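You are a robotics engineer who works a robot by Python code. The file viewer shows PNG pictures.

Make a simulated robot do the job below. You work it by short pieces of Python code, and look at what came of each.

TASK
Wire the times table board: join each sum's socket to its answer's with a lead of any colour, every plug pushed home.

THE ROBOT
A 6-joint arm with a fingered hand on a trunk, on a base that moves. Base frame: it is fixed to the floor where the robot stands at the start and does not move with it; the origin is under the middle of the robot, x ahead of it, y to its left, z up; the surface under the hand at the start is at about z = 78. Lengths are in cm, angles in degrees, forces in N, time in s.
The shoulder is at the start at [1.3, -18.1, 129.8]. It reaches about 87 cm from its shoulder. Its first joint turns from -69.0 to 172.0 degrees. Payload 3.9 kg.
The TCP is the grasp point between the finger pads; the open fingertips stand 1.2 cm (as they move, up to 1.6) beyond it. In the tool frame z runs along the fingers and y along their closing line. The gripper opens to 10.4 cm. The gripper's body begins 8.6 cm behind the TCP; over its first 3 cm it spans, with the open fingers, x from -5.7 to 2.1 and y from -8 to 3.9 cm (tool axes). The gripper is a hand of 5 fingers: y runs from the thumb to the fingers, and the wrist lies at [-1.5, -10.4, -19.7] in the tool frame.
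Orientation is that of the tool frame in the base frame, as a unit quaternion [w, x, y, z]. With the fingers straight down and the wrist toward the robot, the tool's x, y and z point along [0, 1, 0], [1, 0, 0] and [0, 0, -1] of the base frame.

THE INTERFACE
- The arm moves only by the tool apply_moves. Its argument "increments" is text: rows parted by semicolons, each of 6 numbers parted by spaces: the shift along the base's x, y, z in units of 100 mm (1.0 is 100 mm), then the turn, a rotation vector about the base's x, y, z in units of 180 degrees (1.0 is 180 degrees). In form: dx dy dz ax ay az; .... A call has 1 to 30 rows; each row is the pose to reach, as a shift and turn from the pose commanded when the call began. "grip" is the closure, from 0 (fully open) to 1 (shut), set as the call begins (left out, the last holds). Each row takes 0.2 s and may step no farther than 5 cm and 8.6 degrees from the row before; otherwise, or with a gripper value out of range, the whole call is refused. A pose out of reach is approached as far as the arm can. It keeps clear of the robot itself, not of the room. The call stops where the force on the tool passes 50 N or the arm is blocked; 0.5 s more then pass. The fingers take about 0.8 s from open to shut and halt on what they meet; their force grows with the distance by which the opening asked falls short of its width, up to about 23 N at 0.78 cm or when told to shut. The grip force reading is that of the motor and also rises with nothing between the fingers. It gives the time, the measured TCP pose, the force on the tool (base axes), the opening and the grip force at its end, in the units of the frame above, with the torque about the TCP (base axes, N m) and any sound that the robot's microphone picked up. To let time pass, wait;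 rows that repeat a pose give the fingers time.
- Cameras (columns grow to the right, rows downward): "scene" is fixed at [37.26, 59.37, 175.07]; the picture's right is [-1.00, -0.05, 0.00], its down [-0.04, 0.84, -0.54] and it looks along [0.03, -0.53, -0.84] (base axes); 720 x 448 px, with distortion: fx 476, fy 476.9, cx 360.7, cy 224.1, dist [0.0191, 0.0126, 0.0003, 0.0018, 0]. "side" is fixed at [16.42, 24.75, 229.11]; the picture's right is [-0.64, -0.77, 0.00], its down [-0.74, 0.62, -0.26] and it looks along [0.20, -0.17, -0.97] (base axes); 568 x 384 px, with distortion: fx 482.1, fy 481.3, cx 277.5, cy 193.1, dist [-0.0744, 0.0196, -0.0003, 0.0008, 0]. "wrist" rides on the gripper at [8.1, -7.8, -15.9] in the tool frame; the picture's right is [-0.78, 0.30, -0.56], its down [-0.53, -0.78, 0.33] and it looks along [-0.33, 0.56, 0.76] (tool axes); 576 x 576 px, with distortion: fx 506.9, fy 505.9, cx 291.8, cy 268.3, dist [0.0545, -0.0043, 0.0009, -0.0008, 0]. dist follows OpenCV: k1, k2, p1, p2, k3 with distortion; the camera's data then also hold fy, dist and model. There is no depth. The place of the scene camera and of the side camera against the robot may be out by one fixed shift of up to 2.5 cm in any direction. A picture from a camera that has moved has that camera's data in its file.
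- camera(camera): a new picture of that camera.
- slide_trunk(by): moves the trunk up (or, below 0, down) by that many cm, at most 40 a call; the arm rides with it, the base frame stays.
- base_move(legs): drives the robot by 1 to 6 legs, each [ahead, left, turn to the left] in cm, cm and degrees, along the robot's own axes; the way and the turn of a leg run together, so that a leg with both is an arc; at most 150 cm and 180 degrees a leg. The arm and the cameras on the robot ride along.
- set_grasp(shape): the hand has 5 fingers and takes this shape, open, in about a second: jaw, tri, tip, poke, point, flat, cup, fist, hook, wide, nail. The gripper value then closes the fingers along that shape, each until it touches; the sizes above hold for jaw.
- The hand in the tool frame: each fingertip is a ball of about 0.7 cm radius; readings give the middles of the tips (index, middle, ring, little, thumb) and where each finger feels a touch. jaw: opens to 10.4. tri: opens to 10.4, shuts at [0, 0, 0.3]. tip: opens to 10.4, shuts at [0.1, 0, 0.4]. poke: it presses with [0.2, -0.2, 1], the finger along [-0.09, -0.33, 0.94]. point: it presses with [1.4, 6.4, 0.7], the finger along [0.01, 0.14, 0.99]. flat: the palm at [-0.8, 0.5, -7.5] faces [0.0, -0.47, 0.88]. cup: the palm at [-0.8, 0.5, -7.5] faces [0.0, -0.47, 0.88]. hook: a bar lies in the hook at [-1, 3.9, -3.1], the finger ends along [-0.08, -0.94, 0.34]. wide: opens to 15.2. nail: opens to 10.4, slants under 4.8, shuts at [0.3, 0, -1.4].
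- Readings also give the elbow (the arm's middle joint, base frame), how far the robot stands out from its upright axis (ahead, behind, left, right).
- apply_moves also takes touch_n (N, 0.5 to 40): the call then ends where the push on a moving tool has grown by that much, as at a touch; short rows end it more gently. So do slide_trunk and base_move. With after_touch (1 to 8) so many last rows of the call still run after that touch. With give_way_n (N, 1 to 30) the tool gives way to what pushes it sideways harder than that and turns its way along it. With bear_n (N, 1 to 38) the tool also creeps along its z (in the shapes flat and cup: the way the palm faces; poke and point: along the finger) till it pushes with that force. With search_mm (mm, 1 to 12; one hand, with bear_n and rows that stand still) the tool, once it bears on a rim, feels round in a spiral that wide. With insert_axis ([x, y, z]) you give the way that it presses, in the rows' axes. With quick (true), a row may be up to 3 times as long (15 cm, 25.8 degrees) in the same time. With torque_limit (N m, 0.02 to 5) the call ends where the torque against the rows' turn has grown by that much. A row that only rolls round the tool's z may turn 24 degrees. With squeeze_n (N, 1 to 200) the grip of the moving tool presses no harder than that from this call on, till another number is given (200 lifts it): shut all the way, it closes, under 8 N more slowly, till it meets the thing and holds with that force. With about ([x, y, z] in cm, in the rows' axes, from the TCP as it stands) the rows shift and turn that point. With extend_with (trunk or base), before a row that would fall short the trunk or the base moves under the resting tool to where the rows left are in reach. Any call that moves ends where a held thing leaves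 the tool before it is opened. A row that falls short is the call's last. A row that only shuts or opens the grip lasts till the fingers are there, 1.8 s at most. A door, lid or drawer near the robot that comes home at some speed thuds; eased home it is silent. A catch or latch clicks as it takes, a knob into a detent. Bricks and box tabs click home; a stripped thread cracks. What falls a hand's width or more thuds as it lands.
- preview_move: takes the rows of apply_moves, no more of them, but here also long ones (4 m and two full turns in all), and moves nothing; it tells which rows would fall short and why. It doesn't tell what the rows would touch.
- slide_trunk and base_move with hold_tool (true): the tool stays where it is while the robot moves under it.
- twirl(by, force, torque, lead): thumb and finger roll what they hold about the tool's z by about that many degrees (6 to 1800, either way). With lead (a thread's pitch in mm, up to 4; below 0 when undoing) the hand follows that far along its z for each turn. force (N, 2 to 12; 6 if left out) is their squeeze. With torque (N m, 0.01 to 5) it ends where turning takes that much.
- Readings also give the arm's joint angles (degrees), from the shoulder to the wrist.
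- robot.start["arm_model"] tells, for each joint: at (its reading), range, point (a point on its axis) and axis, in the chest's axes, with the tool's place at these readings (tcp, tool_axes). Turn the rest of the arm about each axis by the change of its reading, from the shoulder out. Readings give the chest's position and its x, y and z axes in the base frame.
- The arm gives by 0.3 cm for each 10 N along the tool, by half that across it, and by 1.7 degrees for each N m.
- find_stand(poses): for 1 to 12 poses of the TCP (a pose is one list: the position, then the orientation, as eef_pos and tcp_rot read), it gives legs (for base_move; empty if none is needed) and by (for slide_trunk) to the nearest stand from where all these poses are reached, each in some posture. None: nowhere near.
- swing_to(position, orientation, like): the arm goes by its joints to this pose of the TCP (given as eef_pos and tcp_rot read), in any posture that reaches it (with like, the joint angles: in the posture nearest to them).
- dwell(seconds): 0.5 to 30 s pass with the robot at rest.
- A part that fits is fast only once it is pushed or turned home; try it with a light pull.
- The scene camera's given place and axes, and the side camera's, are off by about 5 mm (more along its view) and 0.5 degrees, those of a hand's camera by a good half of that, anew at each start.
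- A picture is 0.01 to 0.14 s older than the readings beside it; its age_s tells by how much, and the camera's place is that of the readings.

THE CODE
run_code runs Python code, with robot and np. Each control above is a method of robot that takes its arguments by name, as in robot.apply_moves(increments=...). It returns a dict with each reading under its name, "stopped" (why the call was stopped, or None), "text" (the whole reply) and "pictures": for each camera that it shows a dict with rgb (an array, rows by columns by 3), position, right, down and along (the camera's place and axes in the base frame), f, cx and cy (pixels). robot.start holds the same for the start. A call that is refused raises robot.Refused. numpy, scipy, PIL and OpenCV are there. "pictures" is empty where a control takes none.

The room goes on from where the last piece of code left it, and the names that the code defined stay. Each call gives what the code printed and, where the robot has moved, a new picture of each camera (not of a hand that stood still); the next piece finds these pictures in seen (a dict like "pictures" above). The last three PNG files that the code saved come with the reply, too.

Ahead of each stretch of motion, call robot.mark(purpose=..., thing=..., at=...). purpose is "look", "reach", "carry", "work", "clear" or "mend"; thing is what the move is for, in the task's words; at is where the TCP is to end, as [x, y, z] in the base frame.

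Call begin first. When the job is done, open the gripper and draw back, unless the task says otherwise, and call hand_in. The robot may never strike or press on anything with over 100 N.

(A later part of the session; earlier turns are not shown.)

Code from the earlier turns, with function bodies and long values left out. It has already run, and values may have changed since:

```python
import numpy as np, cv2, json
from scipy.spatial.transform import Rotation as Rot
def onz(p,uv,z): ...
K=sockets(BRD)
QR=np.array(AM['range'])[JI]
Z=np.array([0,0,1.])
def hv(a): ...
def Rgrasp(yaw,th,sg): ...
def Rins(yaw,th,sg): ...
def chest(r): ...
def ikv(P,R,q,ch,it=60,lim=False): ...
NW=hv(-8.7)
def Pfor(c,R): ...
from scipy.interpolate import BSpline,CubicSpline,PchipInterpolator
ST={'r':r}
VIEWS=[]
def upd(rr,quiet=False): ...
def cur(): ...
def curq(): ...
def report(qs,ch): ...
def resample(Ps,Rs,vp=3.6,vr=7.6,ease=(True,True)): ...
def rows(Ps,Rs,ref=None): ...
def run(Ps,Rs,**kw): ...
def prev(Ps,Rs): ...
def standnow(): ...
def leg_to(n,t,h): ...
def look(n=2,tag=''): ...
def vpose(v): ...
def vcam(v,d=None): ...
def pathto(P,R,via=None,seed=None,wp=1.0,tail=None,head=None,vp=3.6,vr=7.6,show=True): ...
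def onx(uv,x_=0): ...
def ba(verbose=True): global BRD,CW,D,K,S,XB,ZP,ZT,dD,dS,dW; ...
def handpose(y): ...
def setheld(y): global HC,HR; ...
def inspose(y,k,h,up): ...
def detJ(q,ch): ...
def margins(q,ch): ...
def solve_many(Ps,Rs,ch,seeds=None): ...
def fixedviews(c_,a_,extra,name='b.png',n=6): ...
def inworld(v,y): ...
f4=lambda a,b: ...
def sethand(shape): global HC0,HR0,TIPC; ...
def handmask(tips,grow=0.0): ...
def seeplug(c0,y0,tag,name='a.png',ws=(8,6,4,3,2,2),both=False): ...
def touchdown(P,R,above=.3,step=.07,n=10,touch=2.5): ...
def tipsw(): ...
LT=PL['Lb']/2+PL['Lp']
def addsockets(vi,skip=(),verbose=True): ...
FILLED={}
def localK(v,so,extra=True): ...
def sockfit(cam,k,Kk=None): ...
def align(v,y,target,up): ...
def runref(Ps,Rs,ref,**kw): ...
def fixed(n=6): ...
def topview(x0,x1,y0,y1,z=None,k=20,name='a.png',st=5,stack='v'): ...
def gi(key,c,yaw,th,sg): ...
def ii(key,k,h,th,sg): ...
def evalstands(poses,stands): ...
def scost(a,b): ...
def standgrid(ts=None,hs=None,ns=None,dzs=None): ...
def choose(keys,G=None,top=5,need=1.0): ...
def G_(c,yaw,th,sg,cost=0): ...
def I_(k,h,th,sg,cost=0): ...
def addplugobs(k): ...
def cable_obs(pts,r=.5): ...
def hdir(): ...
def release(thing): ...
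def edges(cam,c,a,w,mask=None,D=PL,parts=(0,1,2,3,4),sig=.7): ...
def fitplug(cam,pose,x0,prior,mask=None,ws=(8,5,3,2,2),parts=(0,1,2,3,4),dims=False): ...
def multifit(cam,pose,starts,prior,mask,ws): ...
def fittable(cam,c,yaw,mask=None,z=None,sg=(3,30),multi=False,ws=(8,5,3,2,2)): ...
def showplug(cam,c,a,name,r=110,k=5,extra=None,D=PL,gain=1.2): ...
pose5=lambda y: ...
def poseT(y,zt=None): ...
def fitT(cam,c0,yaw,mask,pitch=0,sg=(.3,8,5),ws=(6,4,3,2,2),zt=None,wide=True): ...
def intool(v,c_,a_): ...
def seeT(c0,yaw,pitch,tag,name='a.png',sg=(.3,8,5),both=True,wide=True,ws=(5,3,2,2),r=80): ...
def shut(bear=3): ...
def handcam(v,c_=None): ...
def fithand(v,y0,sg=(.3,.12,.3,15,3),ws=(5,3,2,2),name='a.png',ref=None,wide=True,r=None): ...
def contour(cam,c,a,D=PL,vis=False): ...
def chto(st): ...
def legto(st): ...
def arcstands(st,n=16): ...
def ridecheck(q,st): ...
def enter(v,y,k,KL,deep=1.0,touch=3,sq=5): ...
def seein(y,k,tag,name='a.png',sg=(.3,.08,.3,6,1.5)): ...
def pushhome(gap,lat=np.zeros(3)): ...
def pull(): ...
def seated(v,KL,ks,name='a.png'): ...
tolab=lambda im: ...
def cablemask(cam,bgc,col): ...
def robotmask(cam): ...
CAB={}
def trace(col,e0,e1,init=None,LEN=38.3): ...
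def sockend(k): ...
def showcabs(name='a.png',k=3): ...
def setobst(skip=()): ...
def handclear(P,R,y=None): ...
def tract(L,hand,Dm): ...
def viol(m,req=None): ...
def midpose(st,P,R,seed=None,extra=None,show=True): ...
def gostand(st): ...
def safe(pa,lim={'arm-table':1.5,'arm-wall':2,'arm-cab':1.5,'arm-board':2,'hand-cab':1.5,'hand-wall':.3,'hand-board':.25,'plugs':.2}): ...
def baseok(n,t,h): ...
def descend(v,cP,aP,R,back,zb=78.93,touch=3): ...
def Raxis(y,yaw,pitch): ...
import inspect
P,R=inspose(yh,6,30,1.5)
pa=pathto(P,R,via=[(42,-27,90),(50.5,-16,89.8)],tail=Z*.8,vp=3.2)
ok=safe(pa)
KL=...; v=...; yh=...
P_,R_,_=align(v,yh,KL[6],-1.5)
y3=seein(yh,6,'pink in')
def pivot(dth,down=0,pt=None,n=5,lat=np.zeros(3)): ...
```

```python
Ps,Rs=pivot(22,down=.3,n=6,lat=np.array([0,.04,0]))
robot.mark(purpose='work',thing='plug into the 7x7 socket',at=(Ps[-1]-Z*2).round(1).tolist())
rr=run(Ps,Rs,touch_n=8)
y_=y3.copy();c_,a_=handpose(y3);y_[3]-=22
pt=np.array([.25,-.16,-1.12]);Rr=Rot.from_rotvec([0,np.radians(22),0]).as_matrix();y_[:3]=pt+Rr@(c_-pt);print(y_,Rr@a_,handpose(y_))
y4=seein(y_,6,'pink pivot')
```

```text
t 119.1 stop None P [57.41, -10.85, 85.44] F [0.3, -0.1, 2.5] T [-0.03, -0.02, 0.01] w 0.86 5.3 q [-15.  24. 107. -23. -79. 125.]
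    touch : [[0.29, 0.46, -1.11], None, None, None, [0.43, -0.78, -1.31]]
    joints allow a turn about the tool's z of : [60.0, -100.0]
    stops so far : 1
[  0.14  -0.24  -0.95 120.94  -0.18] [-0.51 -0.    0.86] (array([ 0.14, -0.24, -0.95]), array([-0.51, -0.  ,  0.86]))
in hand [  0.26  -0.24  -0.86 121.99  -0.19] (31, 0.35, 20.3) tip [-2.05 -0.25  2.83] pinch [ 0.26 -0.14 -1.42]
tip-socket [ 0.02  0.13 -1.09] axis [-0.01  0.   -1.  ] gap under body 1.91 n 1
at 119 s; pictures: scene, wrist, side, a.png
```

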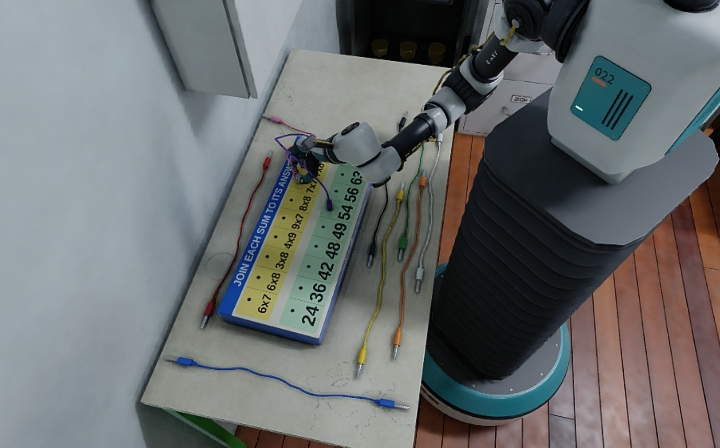

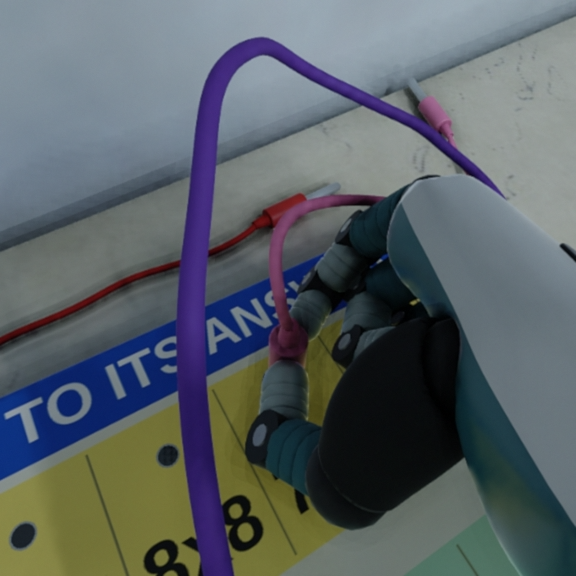

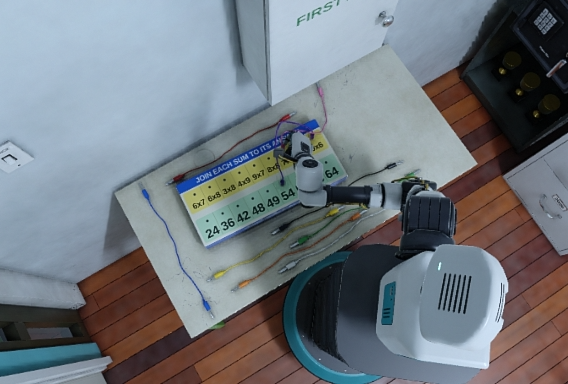

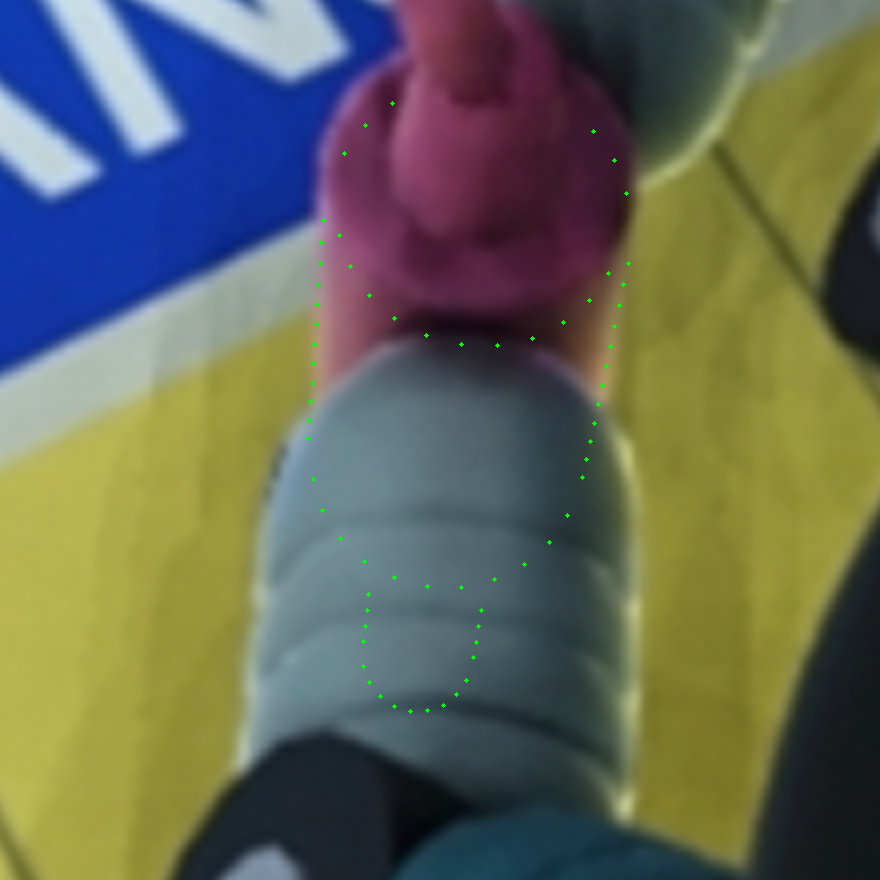

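```python
robot.mark(purpose='work',thing='push the plug home in the 7x7 socket',at=(cur()[0]-Z*2.3).round(1).tolist())
ok=pushhome(2.0);print(ok,handclear(*cur()))
if ok: rr=pull()
```

```text
t 122.5 stop None P [57.41, -10.95, 83.39] F [-5.1, -0.1, 11.0] T [-0.01, -0.01, 0.01] w 0.75 19.9 q [-15.  22. 103. -25. -74. 126.]
    touch : [[0.18, 0.51, -0.78], None, None, None, [0.16, -0.78, -0.89]]
    joints allow a turn about the tool's z of : [60.0, -100.0]
    stops so far : 1
t 123.1 stop None P [57.5, -10.95, 83.17] F [-8.6, 0.6, 12.6] T [0.03, -0.07, 0.02] w 0.75 20.3 q [-15.  22. 103. -25. -74. 126.]
    touch : [[0.11, 0.53, -0.78], None, None, None, [0.22, -0.83, -0.87]]
    joints allow a turn about the tool's z of : [60.0, -90.0]
    stops so far : 1
t 123.7 stop None P [57.47, -10.88, 82.94] F [-7.3, -0.1, 12.1] T [0.04, -0.07, 0.01] w 0.75 19.5 q [-15.  22. 102. -25. -74. 126.]
    touch : [[0.12, 0.51, -0.82], None, None, None, [0.14, -0.83, -0.92]]
    joints allow a turn about the tool's z of : [60.0, -90.0]
    heard : snap
    stops so far : 1
t 124.3 stop None P [57.47, -10.87, 82.92] F [-5.4, -1.4, 15.1] T [0.04, 0.0, 0.06] w 0.78 20.0 q [-15.  22. 102. -25. -73. 126.]
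    touch : [[0.17, 0.52, -0.75], None, None, None, [0.21, -0.79, -0.88]]
    joints allow a turn about the tool's z of : [60.0, -90.0]
    stops so far : 1
pushed 2.52 heard [None, None, 'snap', None]
True [ 5.42 15.31  0.4   4.14  2.94]
t 124.9 stop None P [57.46, -10.9, 82.98] F [-7.3, 1.1, 1.6] T [-0.01, -0.07, -0.03] w 0.65 19.7 q [-15.  22. 103. -24. -74. 126.]
    touch : [[0.12, 0.5, -0.82], None, None, None, [0.18, -0.95, -0.95]]
    joints allow a turn about the tool's z of : [60.0, -90.0]
    stops so far : 1
at 125 s; pictures: scene, wrist, side
```

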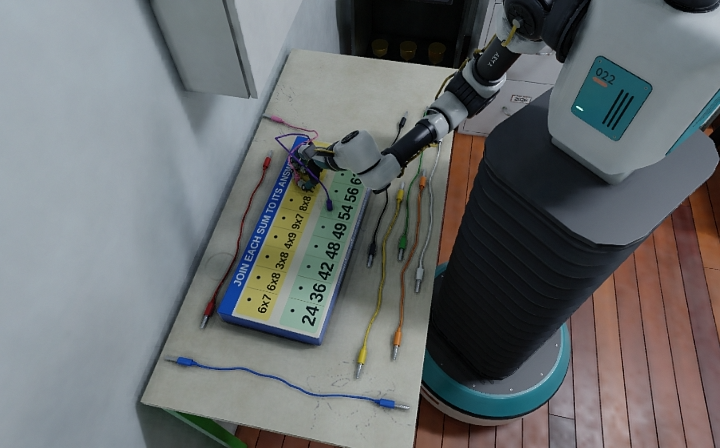

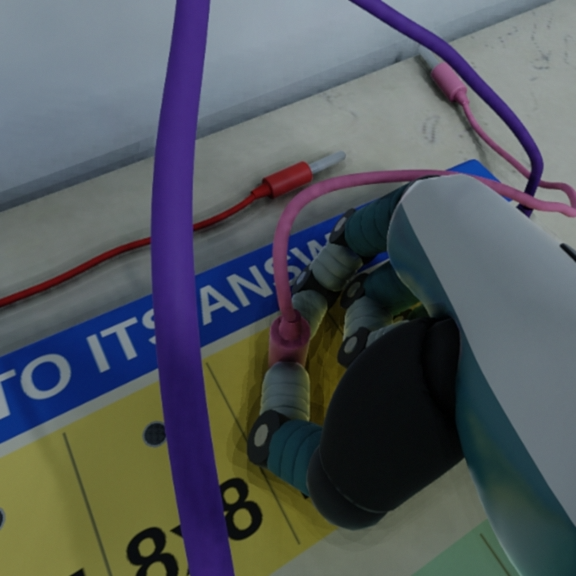

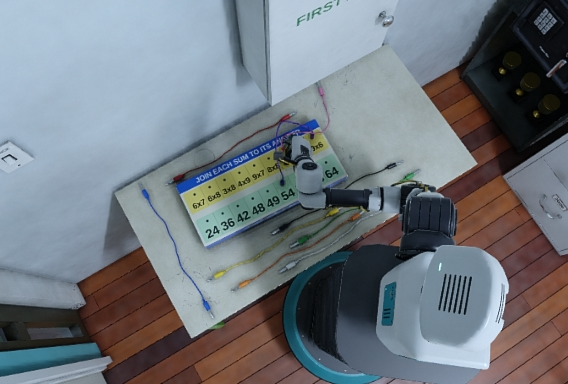

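```python
Pa,Ra=cur();d=np.array([-.1,0,.33])
rr=upd(robot.apply_moves(increments=rows([Pa+d*.6,Pa+d,Pa+d],[Ra]*3)))
```

```text
t 125.6 stop None P [57.34, -11.01, 82.94] F [-2.6, -0.3, -3.0] T [0.04, -0.04, -0.02] w 0.57 20.6 q [-15.  22. 103. -24. -75. 126.]
    touch : [[0.12, 0.5, -0.79], None, None, None, [0.22, -0.91, -1.05]]
    joints allow a turn about the tool's z of : [60.0, -100.0]
    stops so far : 1
at 126 s; pictures: scene, wrist, side
```

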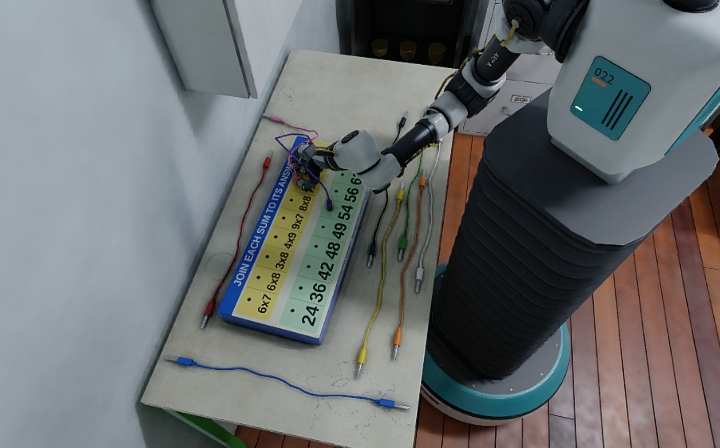

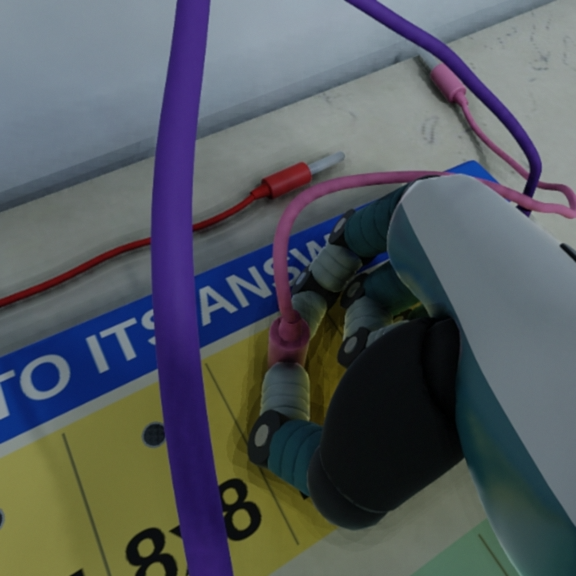

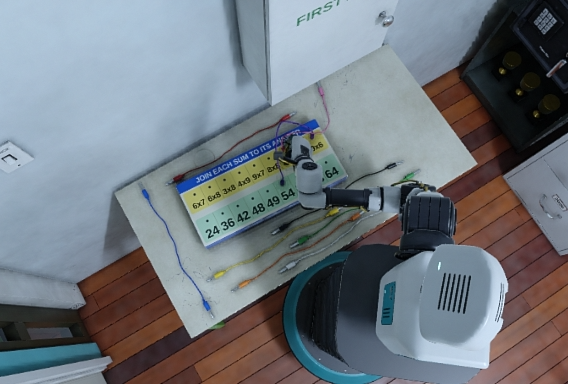

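```python
v=look(3,'pink seated');cam=vcam(v)
b0=onz(cam,np.array([457,95.]),78.75);b1=onz(cam,np.array([439,71.]),78.75);print(b0,b1)
c0=(b0+b1)/2;d=b1-b0;yaw=np.degrees(np.arctan2(d[1],d[0]));print(c0,yaw)
yT,qq=fitT(cam,c0,yaw,np.zeros((576,576),bool),0,(.5,10,6));cP,aP=poseT(yT);print(yT,qq,cP,aP,'n',cP@NW,'tip n',(cP+aP*LT)@NW)
showplug(cam,cP,aP,'a.png',55,8)
fixedviews(cP,aP,np.array([cP]))
```

```text
[ 65.17 -35.61  78.75] [ 67.71 -36.79  78.75]
[ 66.44 -36.2   78.75] -24.72318846266899
[ 66.48 -36.15 -24.52   2.48] (68, 0.25, 50.7) [ 66.48 -36.15  78.83] [ 0.91 -0.41 -0.04] n 71.18250109082342 tip n 75.36379201968226
at 126 s; pictures: a.png, b.png
```

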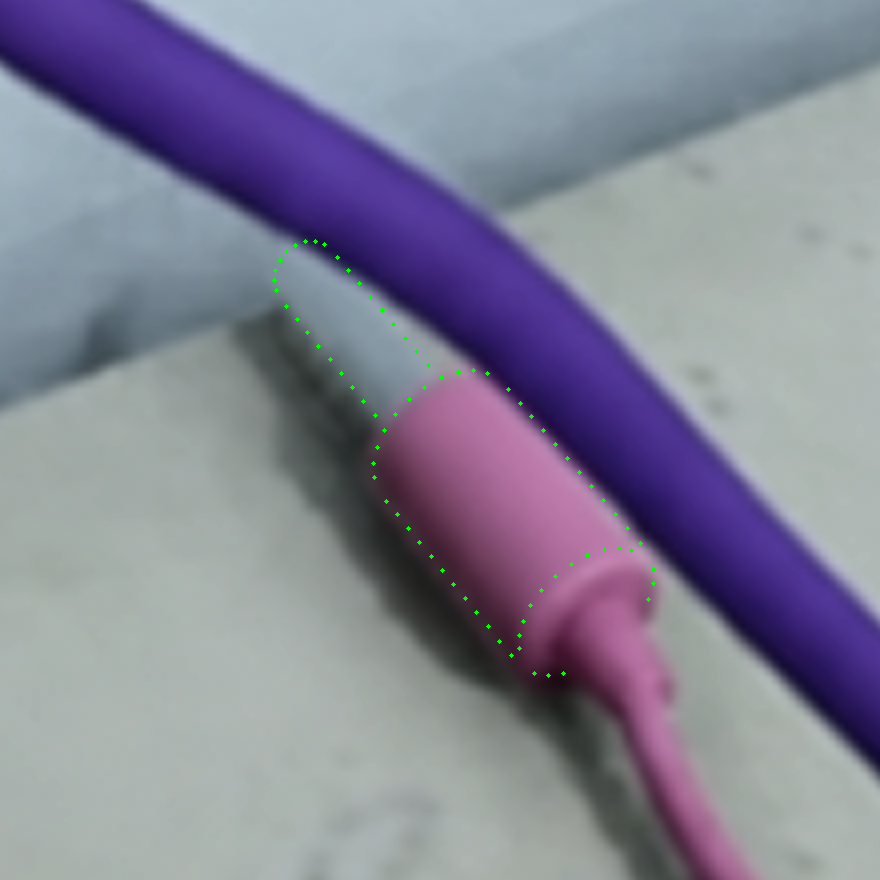

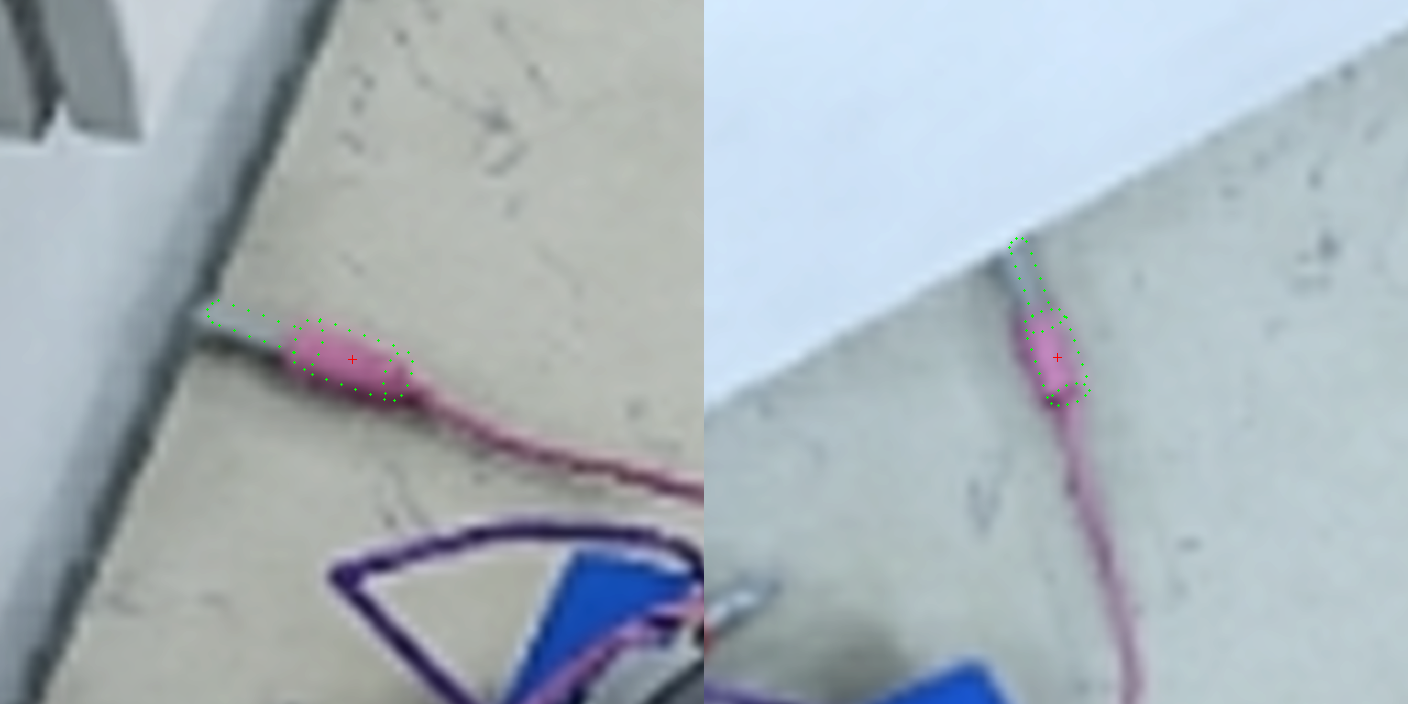

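```python
FILLED[6]='pink';setheld(None);fixed()
trace('purple',sockend(8),sockend(14))
trace('pink',sockend(6),(cP-aP*1.35,-aP),init=[[59,-13,89],[58,-19,89],[53.5,-22,87],[56,-29,81],[61,-33,78.5]]);showcabs(k=3);setobst()
print(CAB['pink'][::3].round(1).tolist())
for sg,ths in((1,(15,22,31)),(-1,(25,33,40,48))):
    for th in ths:
        R=Rgrasp(-24.5,th,sg);P=Pfor(np.r_[cP[:2],78.93]-hv(-24.5)*.6,R);print(sg,th,handclear(P,R))
for sg,th in((1,31),(-1,48),(-1,58)):
    for h in(-60,-45,-30,-15,0,15,30,45):
        R=Rins(h,th,sg);P=Pfor(K[13]+Z*1.5,R);print('ins',sg,th,h,handclear(P,R))
```

```text
purple cost 22 top [58.3 -9.2 98. ]
pink cost 18 top [ 58.1 -13.9  90.8]
[[57.1, -10.8, 85.8], [57.6, -11.1, 88.3], [58.3, -12.1, 90.1], [58.1, -13.9, 90.8], [56.8, -16.2, 90.5], [55.3, -18.6, 89.4], [54.3, -20.6, 87.9], [53.9, -22.6, 86.2], [53.8, -24.8, 84.7], [54.3, -27.1, 83.3], [55.4, -29.1, 81.9], [57.1, -30.6, 80.5], [59.2, -31.9, 79.3], [61.4, -33.3, 78.9], [63.7, -34.8, 78.9]]
1 15 [ 0.14 -2.47  4.76  8.41  0.8 ]
1 22 [ 0.13 -0.38  3.72  6.92  0.57]
1 31 [0.12 2.34 2.26 5.05 0.1 ]
-1 25 [ 0.17  1.98  6.28 12.38  2.33]
-1 33 [ 0.18  2.63  5.5  11.69  2.22]
-1 40 [ 0.18  3.24  4.9  11.17  2.03]
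-1 48 [ 0.19  3.94  4.34 10.58  1.79]
ins 1 31 -60 [ 5.59 23.54  0.87  2.75  4.16]
ins 1 31 -45 [ 5.59 24.42  0.87  1.88  3.25]
ins 1 31 -30 [ 5.59 25.25  0.87  0.8   2.41]
ins 1 31 -15 [ 5.59 26.14  0.87 -0.18  1.78]
ins 1 31 0 [ 5.59 26.1   0.87 -0.54  0.82]
ins 1 31 15 [ 5.59 25.22  0.87 -0.98 -0.05]
ins 1 31 30 [ 5.59 24.2   0.57 -0.6  -0.5 ]
ins 1 31 45 [ 5.59 23.33  0.57 -1.08 -1.69]
ins -1 48 -60 [ 5.05 21.05  0.03  2.61  4.01]
ins -1 48 -45 [ 5.05 23.51  0.03  1.7   3.28]
ins -1 48 -30 [ 5.05 25.35  0.03  0.86  2.32]
ins -1 48 -15 [ 5.05 26.24  0.03  0.27  1.13]
ins -1 48 0 [ 5.05 26.07  0.03 -0.83  0.21]
ins -1 48 15 [ 5.05 25.16  0.03 -0.39  0.02]
ins -1 48 30 [ 5.05 24.29  0.03 -0.03 -0.42]
ins -1 48 45 [ 5.05 23.08  0.03 -0.47 -0.6 ]
ins -1 58 -60 [ 5.82 19.11  0.8   2.56  3.95]
ins -1 58 -45 [ 5.82 21.01  0.8   1.65  3.15]
ins -1 58 -30 [ 5.82 23.18  0.8   0.81  1.93]
ins -1 58 -15 [ 5.82 25.49  0.8   0.23  0.72]
ins -1 58 0 [ 5.82 26.02  0.8  -0.95 -0.13]
ins -1 58 15 [ 5.82 25.13  0.8  -0.04  0.11]
ins -1 58 30 [ 5.82 24.03  0.8   0.15 -0.01]
ins -1 58 45 [ 5.82 22.89  0.8  -0.5  -0.38]
at 126 s; pictures: a.png
```

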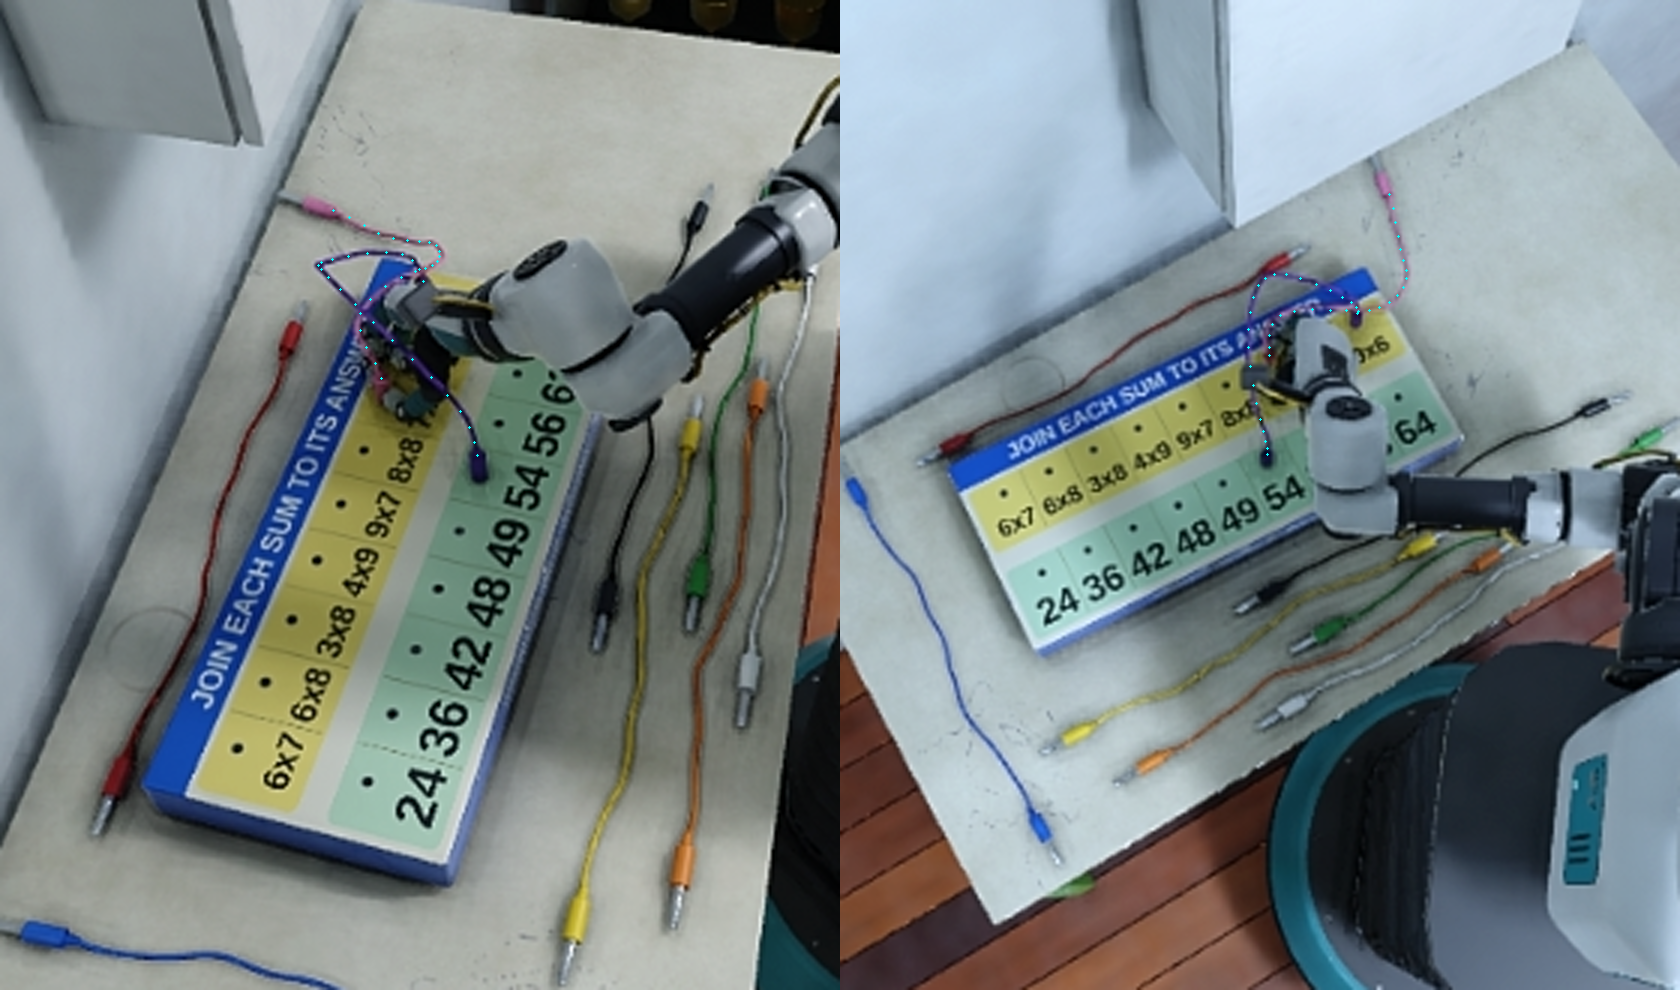

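```python
cg=np.r_[cP[:2],78.93]
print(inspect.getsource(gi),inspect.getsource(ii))
G=standgrid(ts=np.arange(-14,45,7),hs=np.arange(-40,61,10),ns=(1,-5),dzs=(0,-8,-16))
ps=choose([[G_(cg,-24.5,48,-1,0),G_(cg,-24.5,40,-1,2),G_(cg,-24.5,55,-1,1)],[I_(13,h,50,-1,c) for h,c in((-60,0),(-45,0),(-32,.5))]],G,top=8)
```

```text
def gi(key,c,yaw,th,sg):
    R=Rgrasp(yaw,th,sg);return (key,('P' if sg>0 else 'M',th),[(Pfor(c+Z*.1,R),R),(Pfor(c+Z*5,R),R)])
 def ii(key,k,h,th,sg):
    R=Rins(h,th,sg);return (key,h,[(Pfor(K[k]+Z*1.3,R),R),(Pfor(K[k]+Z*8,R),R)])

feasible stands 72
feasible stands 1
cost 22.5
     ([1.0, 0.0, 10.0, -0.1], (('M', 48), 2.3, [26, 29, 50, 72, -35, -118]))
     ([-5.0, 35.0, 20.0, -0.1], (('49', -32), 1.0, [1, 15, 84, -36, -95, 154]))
at 126 s; pictures: none, as the robot has not moved
```

```python
G=standgrid(ts=np.arange(-28,70,7),hs=np.arange(-50,71,10),ns=(1,-5,-12),dzs=(0,-8,-16))
print('M');ps=choose([[G_(cg,-24.5,48,-1,0),G_(cg,-24.5,40,-1,2),G_(cg,-24.5,55,-1,1)],[I_(13,h,50,-1,c) for h,c in((-60,0),(-45,0),(-32,.5),(-22,1.5))]],G,top=4)
print('P');ps=choose([[G_(cg,-24.5,31,1,0),G_(cg,-24.5,26,1,1)],[I_(13,h,31,1,c) for h,c in((-90,0),(-75,0),(-60,0),(-45,0),(-32,.5))]],G,top=4)
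```

```text
M
feasible stands 121
feasible stands 51
cost 20.7
     ([1.0, 0.0, 10.0, -0.1], (('M', 48), 2.3, [26, 29, 50, 72, -35, -118]))
     ([-12.0, 42.0, 20.0, -0.1], (('49', -45), 1.7, [18, 23, 59, -28, -93, 161]))
cost 20.8
     ([1.0, 0.0, 10.0, -0.1], (('M', 48), 2.3, [26, 29, 50, 72, -35, -118]))
     ([-12.0, 49.0, 10.0, -0.1], (('49', -45), 1.7, [28, 19, 45, -35, -81, 157]))
cost 21.0
     ([1.0, 0.0, 10.0, -0.1], (('M', 48), 2.3, [26, 29, 50, 72, -35, -118]))
     ([-12.0, 42.0, 10.0, -0.1], (('49', -45), 1.4, [29, 12, 47, -41, -86, 159]))
cost 21.1
     ([1.0, 0.0, 10.0, -0.1], (('M', 48), 2.3, [26, 29, 50, 72, -35, -118]))
     ([-12.0, 35.0, 20.0, -0.1], (('49', -45), 1.4, [22, 15, 57, -35, -96, 163]))
P
feasible stands 0
feasible stands 210
none
at 126 s; pictures: none, as the robot has not moved
```

```python
setobst(skip=('pink',))
for sg,th in((1,31),(1,45),(-1,50),(-1,58),(-1,68)):
    print(sg,th,[(h,*handclear(Pfor(K[13]+Z*1.5,Rins(h,th,sg)),Rins(h,th,sg))[3:].round(1).tolist()) for h in range(-120,181,15)])
print(QR, standnow(), curq())
setobst()
```

```text
1 31 [(-120, 3.6, 4.2), (-105, 4.1, 4.6), (-90, 3.7, 4.8), (-75, 3.2, 4.6), (-60, 2.8, 4.2), (-45, 1.9, 3.2), (-30, 0.8, 2.4), (-15, -0.2, 1.8), (0, -0.5, 0.8), (15, -1.0, -0.0), (30, -0.6, -0.5), (45, -1.1, -1.7), (60, -0.5, -0.8), (75, 0.2, -0.9), (90, -0.1, -1.8), (105, 0.1, -1.3), (120, -0.8, -0.4), (135, -0.6, 0.3), (150, -0.9, 0.7), (165, 0.2, 1.3), (180, 0.6, 1.9)]
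1 45 [(-120, 3.6, 3.0), (-105, 4.1, 3.2), (-90, 3.7, 3.6), (-75, 3.2, 3.7), (-60, 2.7, 3.7), (-45, 1.7, 3.0), (-30, 0.7, 2.2), (-15, -0.3, 1.3), (0, -0.5, 0.2), (15, -0.6, -0.5), (30, 0.1, -0.5), (45, 0.1, -0.8), (60, 0.5, -1.7), (75, 1.4, -2.2), (90, 0.9, -1.8), (105, 0.9, -1.5), (120, 0.1, -1.3), (135, -0.1, -0.4), (150, -1.2, 0.2), (165, 0.1, 0.8), (180, 0.5, 1.6)]
-1 50 [(-120, 3.6, 4.9), (-105, 4.1, 5.3), (-90, 3.8, 5.2), (-75, 3.3, 4.7), (-60, 2.6, 4.0), (-45, 1.7, 3.3), (-30, 0.8, 2.2), (-15, 0.3, 1.1), (0, -0.9, 0.1), (15, -0.3, 0.0), (30, 0.0, -0.3), (45, -0.5, -0.5), (60, -0.9, -0.9), (75, -1.0, -0.7), (90, -0.5, -1.7), (105, 0.2, -1.3), (120, 0.1, -1.1), (135, -0.6, -0.4), (150, -0.4, -0.2), (165, -0.4, 0.3), (180, 0.4, 0.7)]
-1 58 [(-120, 3.6, 4.9), (-105, 4.1, 5.3), (-90, 3.8, 5.2), (-75, 3.3, 4.7), (-60, 2.6, 3.9), (-45, 1.7, 3.2), (-30, 0.8, 1.9), (-15, 0.2, 0.7), (0, -0.9, -0.1), (15, -0.0, 0.1), (30, 0.2, -0.0), (45, -0.5, -0.4), (60, -0.9, -1.5), (75, -1.1, -0.9), (90, -0.6, -0.6), (105, 0.8, -1.2), (120, 0.6, -1.9), (135, -0.2, -1.2), (150, -0.3, -1.4), (165, -0.5, -1.3), (180, 0.3, 0.4)]
-1 68 [(-120, 3.6, 3.8), (-105, 4.1, 5.1), (-90, 3.8, 5.2), (-75, 3.3, 4.7), (-60, 2.5, 3.9), (-45, 1.6, 2.8), (-30, 0.8, 1.5), (-15, -0.1, 0.3), (0, -0.7, -0.3), (15, 0.1, 0.0), (30, 0.2, 0.3), (45, -0.5, -0.8), (60, -0.8, -1.0), (75, -0.6, -0.8), (90, -0.2, -1.0), (105, 0.9, -1.5), (120, 1.2, -2.2), (135, 0.3, -2.9), (150, -0.2, -2.3), (165, -0.5, -3.3), (180, 0.2, -1.5)]
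[[ -66.  170.]
 [ -23.  147.]
 [   2.  144.]
 [-164.  164.]
 [-115.  115.]
 [-172.  172.]] [ 0.07 -0.24 41.6  -0.09] [-15.26  23.28 102.65 -23.42 -74.34 126.2 ]
at 126 s; pictures: none, as the robot has not moved
```

```python
G=standgrid(ts=np.arange(-21,50,7),hs=np.arange(-40,46,7),ns=(1,-4,-9),dzs=(0,))
SC,QQ=evalstands(G_(cg,-24.5,48,-1)[2],G);sc=SC.min(0)
for j in np.argsort(-sc)[:25]:print(G[j].round(0),sc[j].round(1),QQ[0,j].round())
print('ins')
G2=standgrid(ts=np.arange(14,70,7),hs=np.arange(-40,46,10),ns=(1,-5,-10,-15),dzs=(0,))
for h in(-35,-45):
  po=I_(13,h,50,-1)[2]+I_(13,h,60,-1)[2][:1]
  SC,QQ=evalstands(po,G2);sc=SC.min(0)
  for j in np.argsort(-sc)[:12]:print(h,G2[j].round(0),sc[j].round(1),QQ[0,j].round())
```

```text
[ 1.  0.  9. -0.] 2.2 [  28.   28.   49.   71.  -35. -119.]
[ 1. -7.  9. -0.] 2.2 [  26.   20.   55.   56.  -33. -107.]
[ -4. -14.  23.  -0.] 1.9 [ 24.  26.  53.  53. -25. -95.]
[ -4. -14.  16.  -0.] 1.7 [  34.   19.   42.   55.  -27. -107.]
[-4. -7. 23. -0.] 1.7 [  22.   34.   50.   71.  -27. -108.]
[ -4. -21.  23.  -0.] 1.7 [ 28.  19.  50.  38. -23. -87.]
[ 1. -7.  2. -0.] 1.6 [  36.   13.   44.   56.  -34. -117.]
[ -4. -21.  30.  -0.] 1.5 [ 19.  26.  58.  35. -21. -74.]
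[ -4. -21.  16.  -0.] 1.5 [  38.   12.   38.   43.  -23. -101.]
[ -4. -14.  30.  -0.] 1.4 [ 13.  34.  60.  51. -21. -82.]
[-4. -7. 30. -0.] 1.4 [  9.  42.  58.  75. -20. -98.]
[-4. -7. 16. -0.] 1.4 [  34.   27.   38.   70.  -30. -120.]
[ 1.  0.  2. -0.] 1.2 [  41.   20.   33.   71.  -38. -132.]
[ -9. -21.  37.  -0.] 1.1 [ 24.  33.  44.  54. -18. -87.]
[  1. -14.   9.  -0.] 1.1 [ 27.  12.  56.  42. -31. -99.]
[ -4. -21.  37.  -0.] 1.0 [  8.  33.  63.  30. -17. -57.]
[-4.  0. 30. -0.] 1.0 [  10.   49.   46.  105.  -26. -126.]
[-4.  0. 23. -0.] 1.0 [  26.   41.   37.   93.  -32. -130.]
[ -9. -14.  37.  -0.] 1.0 [  19.   41.   45.   76.  -19. -102.]
[  1. -14.   2.  -0.] 0.7 [  36.    5.   45.   44.  -31. -109.]
[ -9. -21.  30.  -0.] 0.7 [  38.   27.   30.   62.  -20. -108.]
[ -4. -14.  37.  -0.] 0.7 [  1.  41.  65.  47. -14. -66.]
[ -9. -21.  44.  -0.] 0.6 [ 11.  40.  51.  50. -13. -70.]
[ -9. -14.  30.  -0.] 0.6 [  35.   34.   30.   78.  -24. -120.]
[  1. -14.  -5.  -0.] 0.5 [  48.   -0.   24.   54.  -27. -127.]
ins
-35 [-10.  49.  20.  -0.] 2.0 [  2.  33.  72. -18. -85. 158.]
-35 [-10.  42.  20.  -0.] 2.0 [  7.  25.  73. -27. -90. 156.]
-35 [-15.  42.  20.  -0.] 1.9 [ 18.  24.  58. -29. -84. 155.]
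-35 [-15.  49.  20.  -0.] 1.9 [ 14.  31.  56. -22. -79. 155.]
-35 [-15.  56.  20.  -0.] 1.9 [ 13.  37.  50. -17. -71. 154.]
-35 [-10.  56.  20.  -0.] 1.9 [ -2.  41.  68. -10. -78. 159.]
-35 [-5. 56. 10. -0.] 1.8 [  3.  31.  73. -21. -79. 152.]
-35 [-15.  49.  10.  -0.] 1.8 [ 29.  20.  43. -36. -72. 151.]
-35 [-15.  56.  10.  -0.] 1.8 [ 30.  27.  36. -32. -64. 150.]
-35 [-10.  49.  10.  -0.] 1.8 [ 16.  21.  62. -32. -79. 149.]
-35 [-10.  56.  10.  -0.] 1.8 [ 15.  29.  58. -26. -73. 149.]
-35 [-10.  56.   0.  -0.] 1.7 [ 28.  18.  45. -39. -66. 146.]
-45 [-15.  42.  20.  -0.] 1.7 [ 25.  22.  48. -30. -88. 162.]
-45 [-10.  49.  20.  -0.] 1.7 [  9.  31.  65. -19. -91. 162.]
-45 [-15.  49.  20.  -0.] 1.7 [ 23.  29.  46. -25. -83. 160.]
-45 [-15.  56.  20.  -0.] 1.7 [ 23.  35.  39. -20. -74. 159.]
-45 [-10.  56.  20.  -0.] 1.7 [  6.  38.  61. -12. -84. 162.]
-45 [-10.  49.  10.  -0.] 1.6 [ 23.  20.  53. -34. -84. 156.]
-45 [-5. 56. 10. -0.] 1.6 [  9.  29.  66. -23. -85. 156.]
-45 [-10.  56.  10.  -0.] 1.6 [ 22.  27.  49. -28. -78. 155.]
-45 [-15.  42.  10.  -0.] 1.6 [ 38.  12.  31. -43. -80. 162.]
-45 [-5. 56.  0. -0.] 1.6 [ 22.  18.  55. -37. -78. 150.]
-45 [-10.  56.   0.  -0.] 1.6 [ 36.  16.  33. -42. -70. 155.]
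-45 [-10.  42.  20.  -0.] 1.5 [ 13.  23.  66. -27. -96. 161.]
at 126 s; pictures: none, as the robot has not moved
```

```python
st=(1,-1,10,standnow()[3])
Rg=Rgrasp(-24.5,48,-1);Pg=Pfor(cg-hv(-24.5)*.7,Rg);Ppre=Pg+Z*3
mid,q1=midpose(st,Ppre,Rg,seed=np.array([26,29,50,72,-35,-118.]))
print(mid)
```

```text
mid  [-20.  24. 123. -23. -90. 122.] q1 [  21.   29.   62.   63.  -36. -105.] cost 35.6
ride: arm-table 15.8, arm-wall 31.1, arm-cab 17.5, arm-board 15.8, hand-table 13.4, hand-wall 20.4, hand-cab 13.0, hand-board 8.4, self 5.2, plugs 3.2, joint 20.9, -j6 89.8, elbow 123.1, det 13.4 | base ok False max n 1.0 [[52.4, -10.3, 90.9], [48.2, -24.5, 90.9], [40.2, -37.1, 90.9]] [ 40.2 -37.1  90.9]
(array([ 52.4 , -10.26,  90.94]), array([[ 0.74,  0.5 ,  0.45],
       [ 0.42, -0.87,  0.26],
       [ 0.52, -0.01, -0.86]]), array([-20.15,  23.62, 123.1 , -23.23, -89.77, 121.63]))
at 126 s; pictures: none, as the robot has not moved
```

```python
G=np.array([(n,t,h,standnow()[3]) for n in(-1,-2,-3) for t in(-9,-6,-3,0,3) for h in(8,12,16,20)])
SC,QQ=evalstands(G_(cg-hv(-24.5)*.7,-24.5,48,-1)[2],G);sc=SC.min(0)
for j in np.argsort(-sc)[:25]:print(G[j].round(0),sc[j].round(1),QQ[0,j].round(),[int(baseok(*s_[:3])) for s_ in arcstands(G[j],8)])
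```

```text
[-1. -6. 12. -0.] 2.5 [  26.   24.   53.   60.  -32. -109.] [0, 0, 0, 0, 0, 0, 1, 1]
[-1. -6. 16. -0.] 2.4 [  20.   28.   58.   61.  -30. -103.] [0, 0, 0, 0, 0, 0, 1, 1]
[-2. -9. 16. -0.] 2.4 [  24.   25.   55.   56.  -29. -102.] [0, 0, 0, 0, 0, 1, 1, 1]
[-1. -9. 16. -0.] 2.4 [ 21.  25.  59.  54. -29. -99.] [0, 0, 0, 0, 0, 0, 1, 1]
[-2. -9. 12. -0.] 2.3 [  30.   20.   50.   56.  -31. -108.] [0, 0, 0, 0, 0, 1, 1, 1]
[-1. -9. 12. -0.] 2.3 [  26.   20.   54.   54.  -31. -104.] [0, 0, 0, 0, 0, 0, 1, 1]
[-1. -6.  8. -0.] 2.3 [  32.   20.   47.   60.  -33. -115.] [0, 0, 0, 0, 0, 1, 1, 1]
[-2. -6. 16. -0.] 2.3 [  24.   28.   54.   64.  -30. -107.] [0, 0, 0, 0, 0, 1, 1, 1]
[-1. -3. 12. -0.] 2.2 [  27.   27.   51.   67.  -33. -114.] [0, 0, 0, 0, 0, 1, 1, 1]
[-1. -3. 16. -0.] 2.2 [  20.   31.   56.   69.  -30. -109.] [0, 0, 0, 0, 0, 0, 1, 1]
[-3. -9. 16. -0.] 2.2 [  27.   24.   51.   59.  -29. -106.] [0, 0, 0, 0, 1, 1, 1, 1]
[-2. -6. 12. -0.] 2.2 [  30.   24.   48.   63.  -32. -113.] [0, 0, 0, 0, 0, 1, 1, 1]
[-3. -9. 20. -0.] 2.1 [  21.   29.   56.   59.  -27. -100.] [0, 0, 0, 0, 1, 1, 1, 1]
[-2. -6. 20. -0.] 2.1 [  17.   32.   58.   65.  -27. -101.] [0, 0, 0, 0, 0, 1, 1, 1]
[-2. -9. 20. -0.] 2.1 [ 18.  29.  60.  57. -27. -96.] [0, 0, 0, 0, 0, 1, 1, 1]
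[-1. -9. 20. -0.] 2.1 [ 15.  29.  63.  54. -27. -93.] [0, 0, 0, 0, 0, 0, 0, 1]
[-1. -6. 20. -0.] 2.1 [ 14.  32.  62.  62. -27. -98.] [0, 0, 0, 0, 0, 0, 1, 1]
[-2. -3. 16. -0.] 2.0 [  24.   31.   51.   71.  -31. -113.] [0, 0, 0, 0, 0, 1, 1, 1]
[-1. -3. 20. -0.] 2.0 [  14.   36.   60.   71.  -27. -104.] [0, 0, 0, 0, 0, 0, 1, 1]
[-3. -6. 20. -0.] 2.0 [  21.   32.   54.   67.  -28. -106.] [0, 0, 0, 0, 1, 1, 1, 1]
[-3. -6. 16. -0.] 2.0 [  27.   28.   49.   66.  -30. -111.] [0, 0, 0, 0, 1, 1, 1, 1]
[-1. -3.  8. -0.] 2.0 [  33.   23.   44.   67.  -34. -120.] [0, 0, 0, 0, 0, 1, 1, 1]
[-1.  0. 16. -0.] 2.0 [  21.   35.   52.   77.  -32. -116.] [0, 0, 0, 0, 0, 0, 1, 1]
[-2. -9.  8. -0.] 2.0 [  35.   16.   43.   57.  -31. -115.] [0, 0, 0, 0, 0, 1, 1, 1]
[-3. -9. 12. -0.] 2.0 [  33.   20.   44.   59.  -30. -113.] [0, 0, 0, 0, 1, 1, 1, 1]
at 126 s; pictures: none, as the robot has not moved
```

```python
def corner(n,t,h):
    a=np.radians(h+8.7);return n+max(x_*np.cos(a)-y_*np.sin(a) for x_ in(15.1,-20.6) for y_ in(15.5,-15.5))
for st in[(-3,-6,16),(-2,-6,14),(-2.5,-3,14),(-3,-4,16)]:
    print(st,[round(corner(*s_[:3]),1) for s_ in arcstands((*st,0),10)],legto(st))
st=(-2.5,-5,15,standnow()[3])
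mid,q1=midpose(st,Ppre,Rg,seed=np.array([26,29,50,72,-35,-118.]));print(mid)
Pa,Ra=cur();print(Pa,hdir())
for b,u in((2.6,1.4),(5,2.6),(8,4),(11,5.5),(14,7)):
    P=Pa-hdir()*b+Z*u;print(P,handclear(P,Ra))
```

```text
(-3, -6, 16) [np.float64(21.6), np.float64(21.5), np.float64(21.2), np.float64(20.9), np.float64(20.5), np.float64(20.0), np.float64(19.4), np.float64(18.8), np.float64(18.0), np.float64(17.2)] [-5.99, -2.72, -25.6]
(-2, -6, 14) [np.float64(21.6), np.float64(21.6), np.float64(21.5), np.float64(21.3), np.float64(20.9), np.float64(20.5), np.float64(20.0), np.float64(19.4), np.float64(18.7), np.float64(17.9)] [-5.14, -3.43, -27.6]
(-2.5, -3, 14) [np.float64(21.6), np.float64(21.5), np.float64(21.2), np.float64(20.9), np.float64(20.5), np.float64(20.1), np.float64(19.5), np.float64(18.9), np.float64(18.2), np.float64(17.4)] [-3.74, -0.7, -27.6]
(-3, -4, 16) [np.float64(21.6), np.float64(21.4), np.float64(21.2), np.float64(20.8), np.float64(20.4), np.float64(19.9), np.float64(19.3), np.float64(18.7), np.float64(18.0), np.float64(17.2)] [-4.76, -1.12, -25.6]
mid  [-20.  24. 123. -23. -90. 122.] q1 [  24.   29.   57.   61.  -33. -103.] cost 36.1
ride: arm-table 15.8, arm-wall 31.1, arm-cab 17.5, arm-board 16.1, hand-table 13.4, hand-wall 20.4, hand-cab 13.5, hand-board 8.4, self 5.2, plugs 3.2, joint 20.9, -j6 89.8, elbow 123.1, det 13.4 | base ok False max n 0.1 [[52.4, -10.3, 90.9], [47.3, -24.4, 90.9], [39.1, -37.0, 90.9]] [ 39.1 -37.   90.9]
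(array([ 52.4 , -10.26,  90.94]), array([[ 0.74,  0.5 ,  0.45],
       [ 0.42, -0.87,  0.26],
       [ 0.52, -0.01, -0.86]]), array([-20.15,  23.62, 123.1 , -23.23, -89.77, 121.63]))
[ 57.34 -11.01  82.94] [0.86 0.51 0.  ]
[ 55.1  -12.33  84.34] [ 6.84 17.41  1.82  2.05  0.38]
[ 53.03 -13.55  85.54] [ 8.04 19.27  3.02  2.2   0.04]
[ 50.45 -15.08  86.94] [ 9.44 21.6   4.42  3.54  2.62]
[ 47.87 -16.6   88.44] [10.94 23.92  5.92  5.87  4.91]
[ 45.28 -18.12  89.94] [12.44 26.24  7.42  8.8   7.89]
at 126 s; pictures: none, as the robot has not moved
```

```python
def curve(pts,Rs_,n=60):
    pts=np.array(pts,float);d=np.r_[0,np.cumsum(np.linalg.norm(np.diff(pts,axis=0),axis=1))];u=np.linspace(0,d[-1],n)
    from scipy.spatial.transform import Slerp
    if np.ndim(Rs_)==2:Rr_=np.repeat(Rs_[None],n,0)
    else:Rr_=Slerp(d,Rot.from_matrix(np.array(Rs_)))(u).as_matrix()
    return PchipInterpolator(d,pts)(u),Rr_
def chk(Ps,Rs):
    ch=chest(ST['r']);q=curq();qs=[]
    for p,R in zip(Ps,Rs):
        q=ikv(p[None],R[None],q[None],ch)[0][0];qs.append(q)
    ST['qs']=np.array(qs);report(ST['qs'],ch);print('hand',np.array([handclear(p,R) for p,R in zip(Ps,Rs)]).min(0),'q end',q.round());return ST['qs']
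Pa,Ra=cur();hd=hdir();lf=np.cross(Z,hd)
pts=[Pa,Pa-hd*2.6+Z*1.4+lf*.1,Pa-hd*6+Z*3.5+lf*1.0,Pa-hd*10+Z*7+lf*1.8]
pa=resample(*curve(pts,Ra),vp=2.6);qs=chk(*pa);ridecheck(qs[-1],st)
rr=release('pink plug in the 7x7 socket')
robot.mark(purpose='clear',thing='pink plug in the 7x7 socket',at=pts[-1].round(1).tolist())
pa=resample(*curve([cur()[0]]+pts[1:],Ra),vp=2.6);rr=run(*pa,)
v=look(3,'after 7x7');so=addsockets(len(VIEWS)-1,skip=tuple(FILLED));KL,e,res=localK(v,so);seated(v,KL,[6])
```

```text
arm-table 11.7, arm-wall 26.6, arm-cab 14.8, arm-board 7.3, hand-table 5.8, hand-wall 15.9, hand-cab 11.5, hand-board 0.8, self 5.3, plugs 0.6, joint 14.6, -j6 75.0, elbow 104.4, det 9.0
hand [ 5.79 15.92  0.77  0.61  0.34] q end [-36.  30. 129. -23. -86. 134.]
ride: arm-table 18.3, arm-wall 35.0, arm-cab 21.3, arm-board 16.1, hand-table 12.4, hand-wall 24.3, hand-cab 17.2, hand-board 7.4, self 7.0, plugs 6.7 | base ok False max n 0.1 [[47.8, -14.5, 89.9], [44.2, -23.3, 89.9], [39.2, -31.5, 89.9], [33.1, -38.7, 89.9]]
t 127.4 stop None P [57.37, -11.0, 82.95] F [-0.3, 0.3, 0.5] T [-0.01, 0.04, 0.0] w 2.5 0.1 q [-15.  22. 103. -24. -75. 126.]
    mean force : [-0.35, 0.18, 0.23]
    joints allow a turn about the tool's z of : [60.0, -100.0]
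    stops so far : 1
t 130.0 stop None P [47.74, -14.57, 90.12] F [0.7, 0.1, -0.3] T [0.0, 0.01, 0.01] w 2.45 0.1 q [-35.  28. 130. -24. -86. 132.]
    joints allow a turn about the tool's z of : [40.0, -60.0]
    stops so far : 1
socket px off {7: [0.7, 0.6], 15: [0.5, 1.0]}
7x7 gap [ 0.03 -0.01 -0.  ] (49, 0.3, 36.5)
at 130 s; pictures: scene, wrist, side, a.png
```

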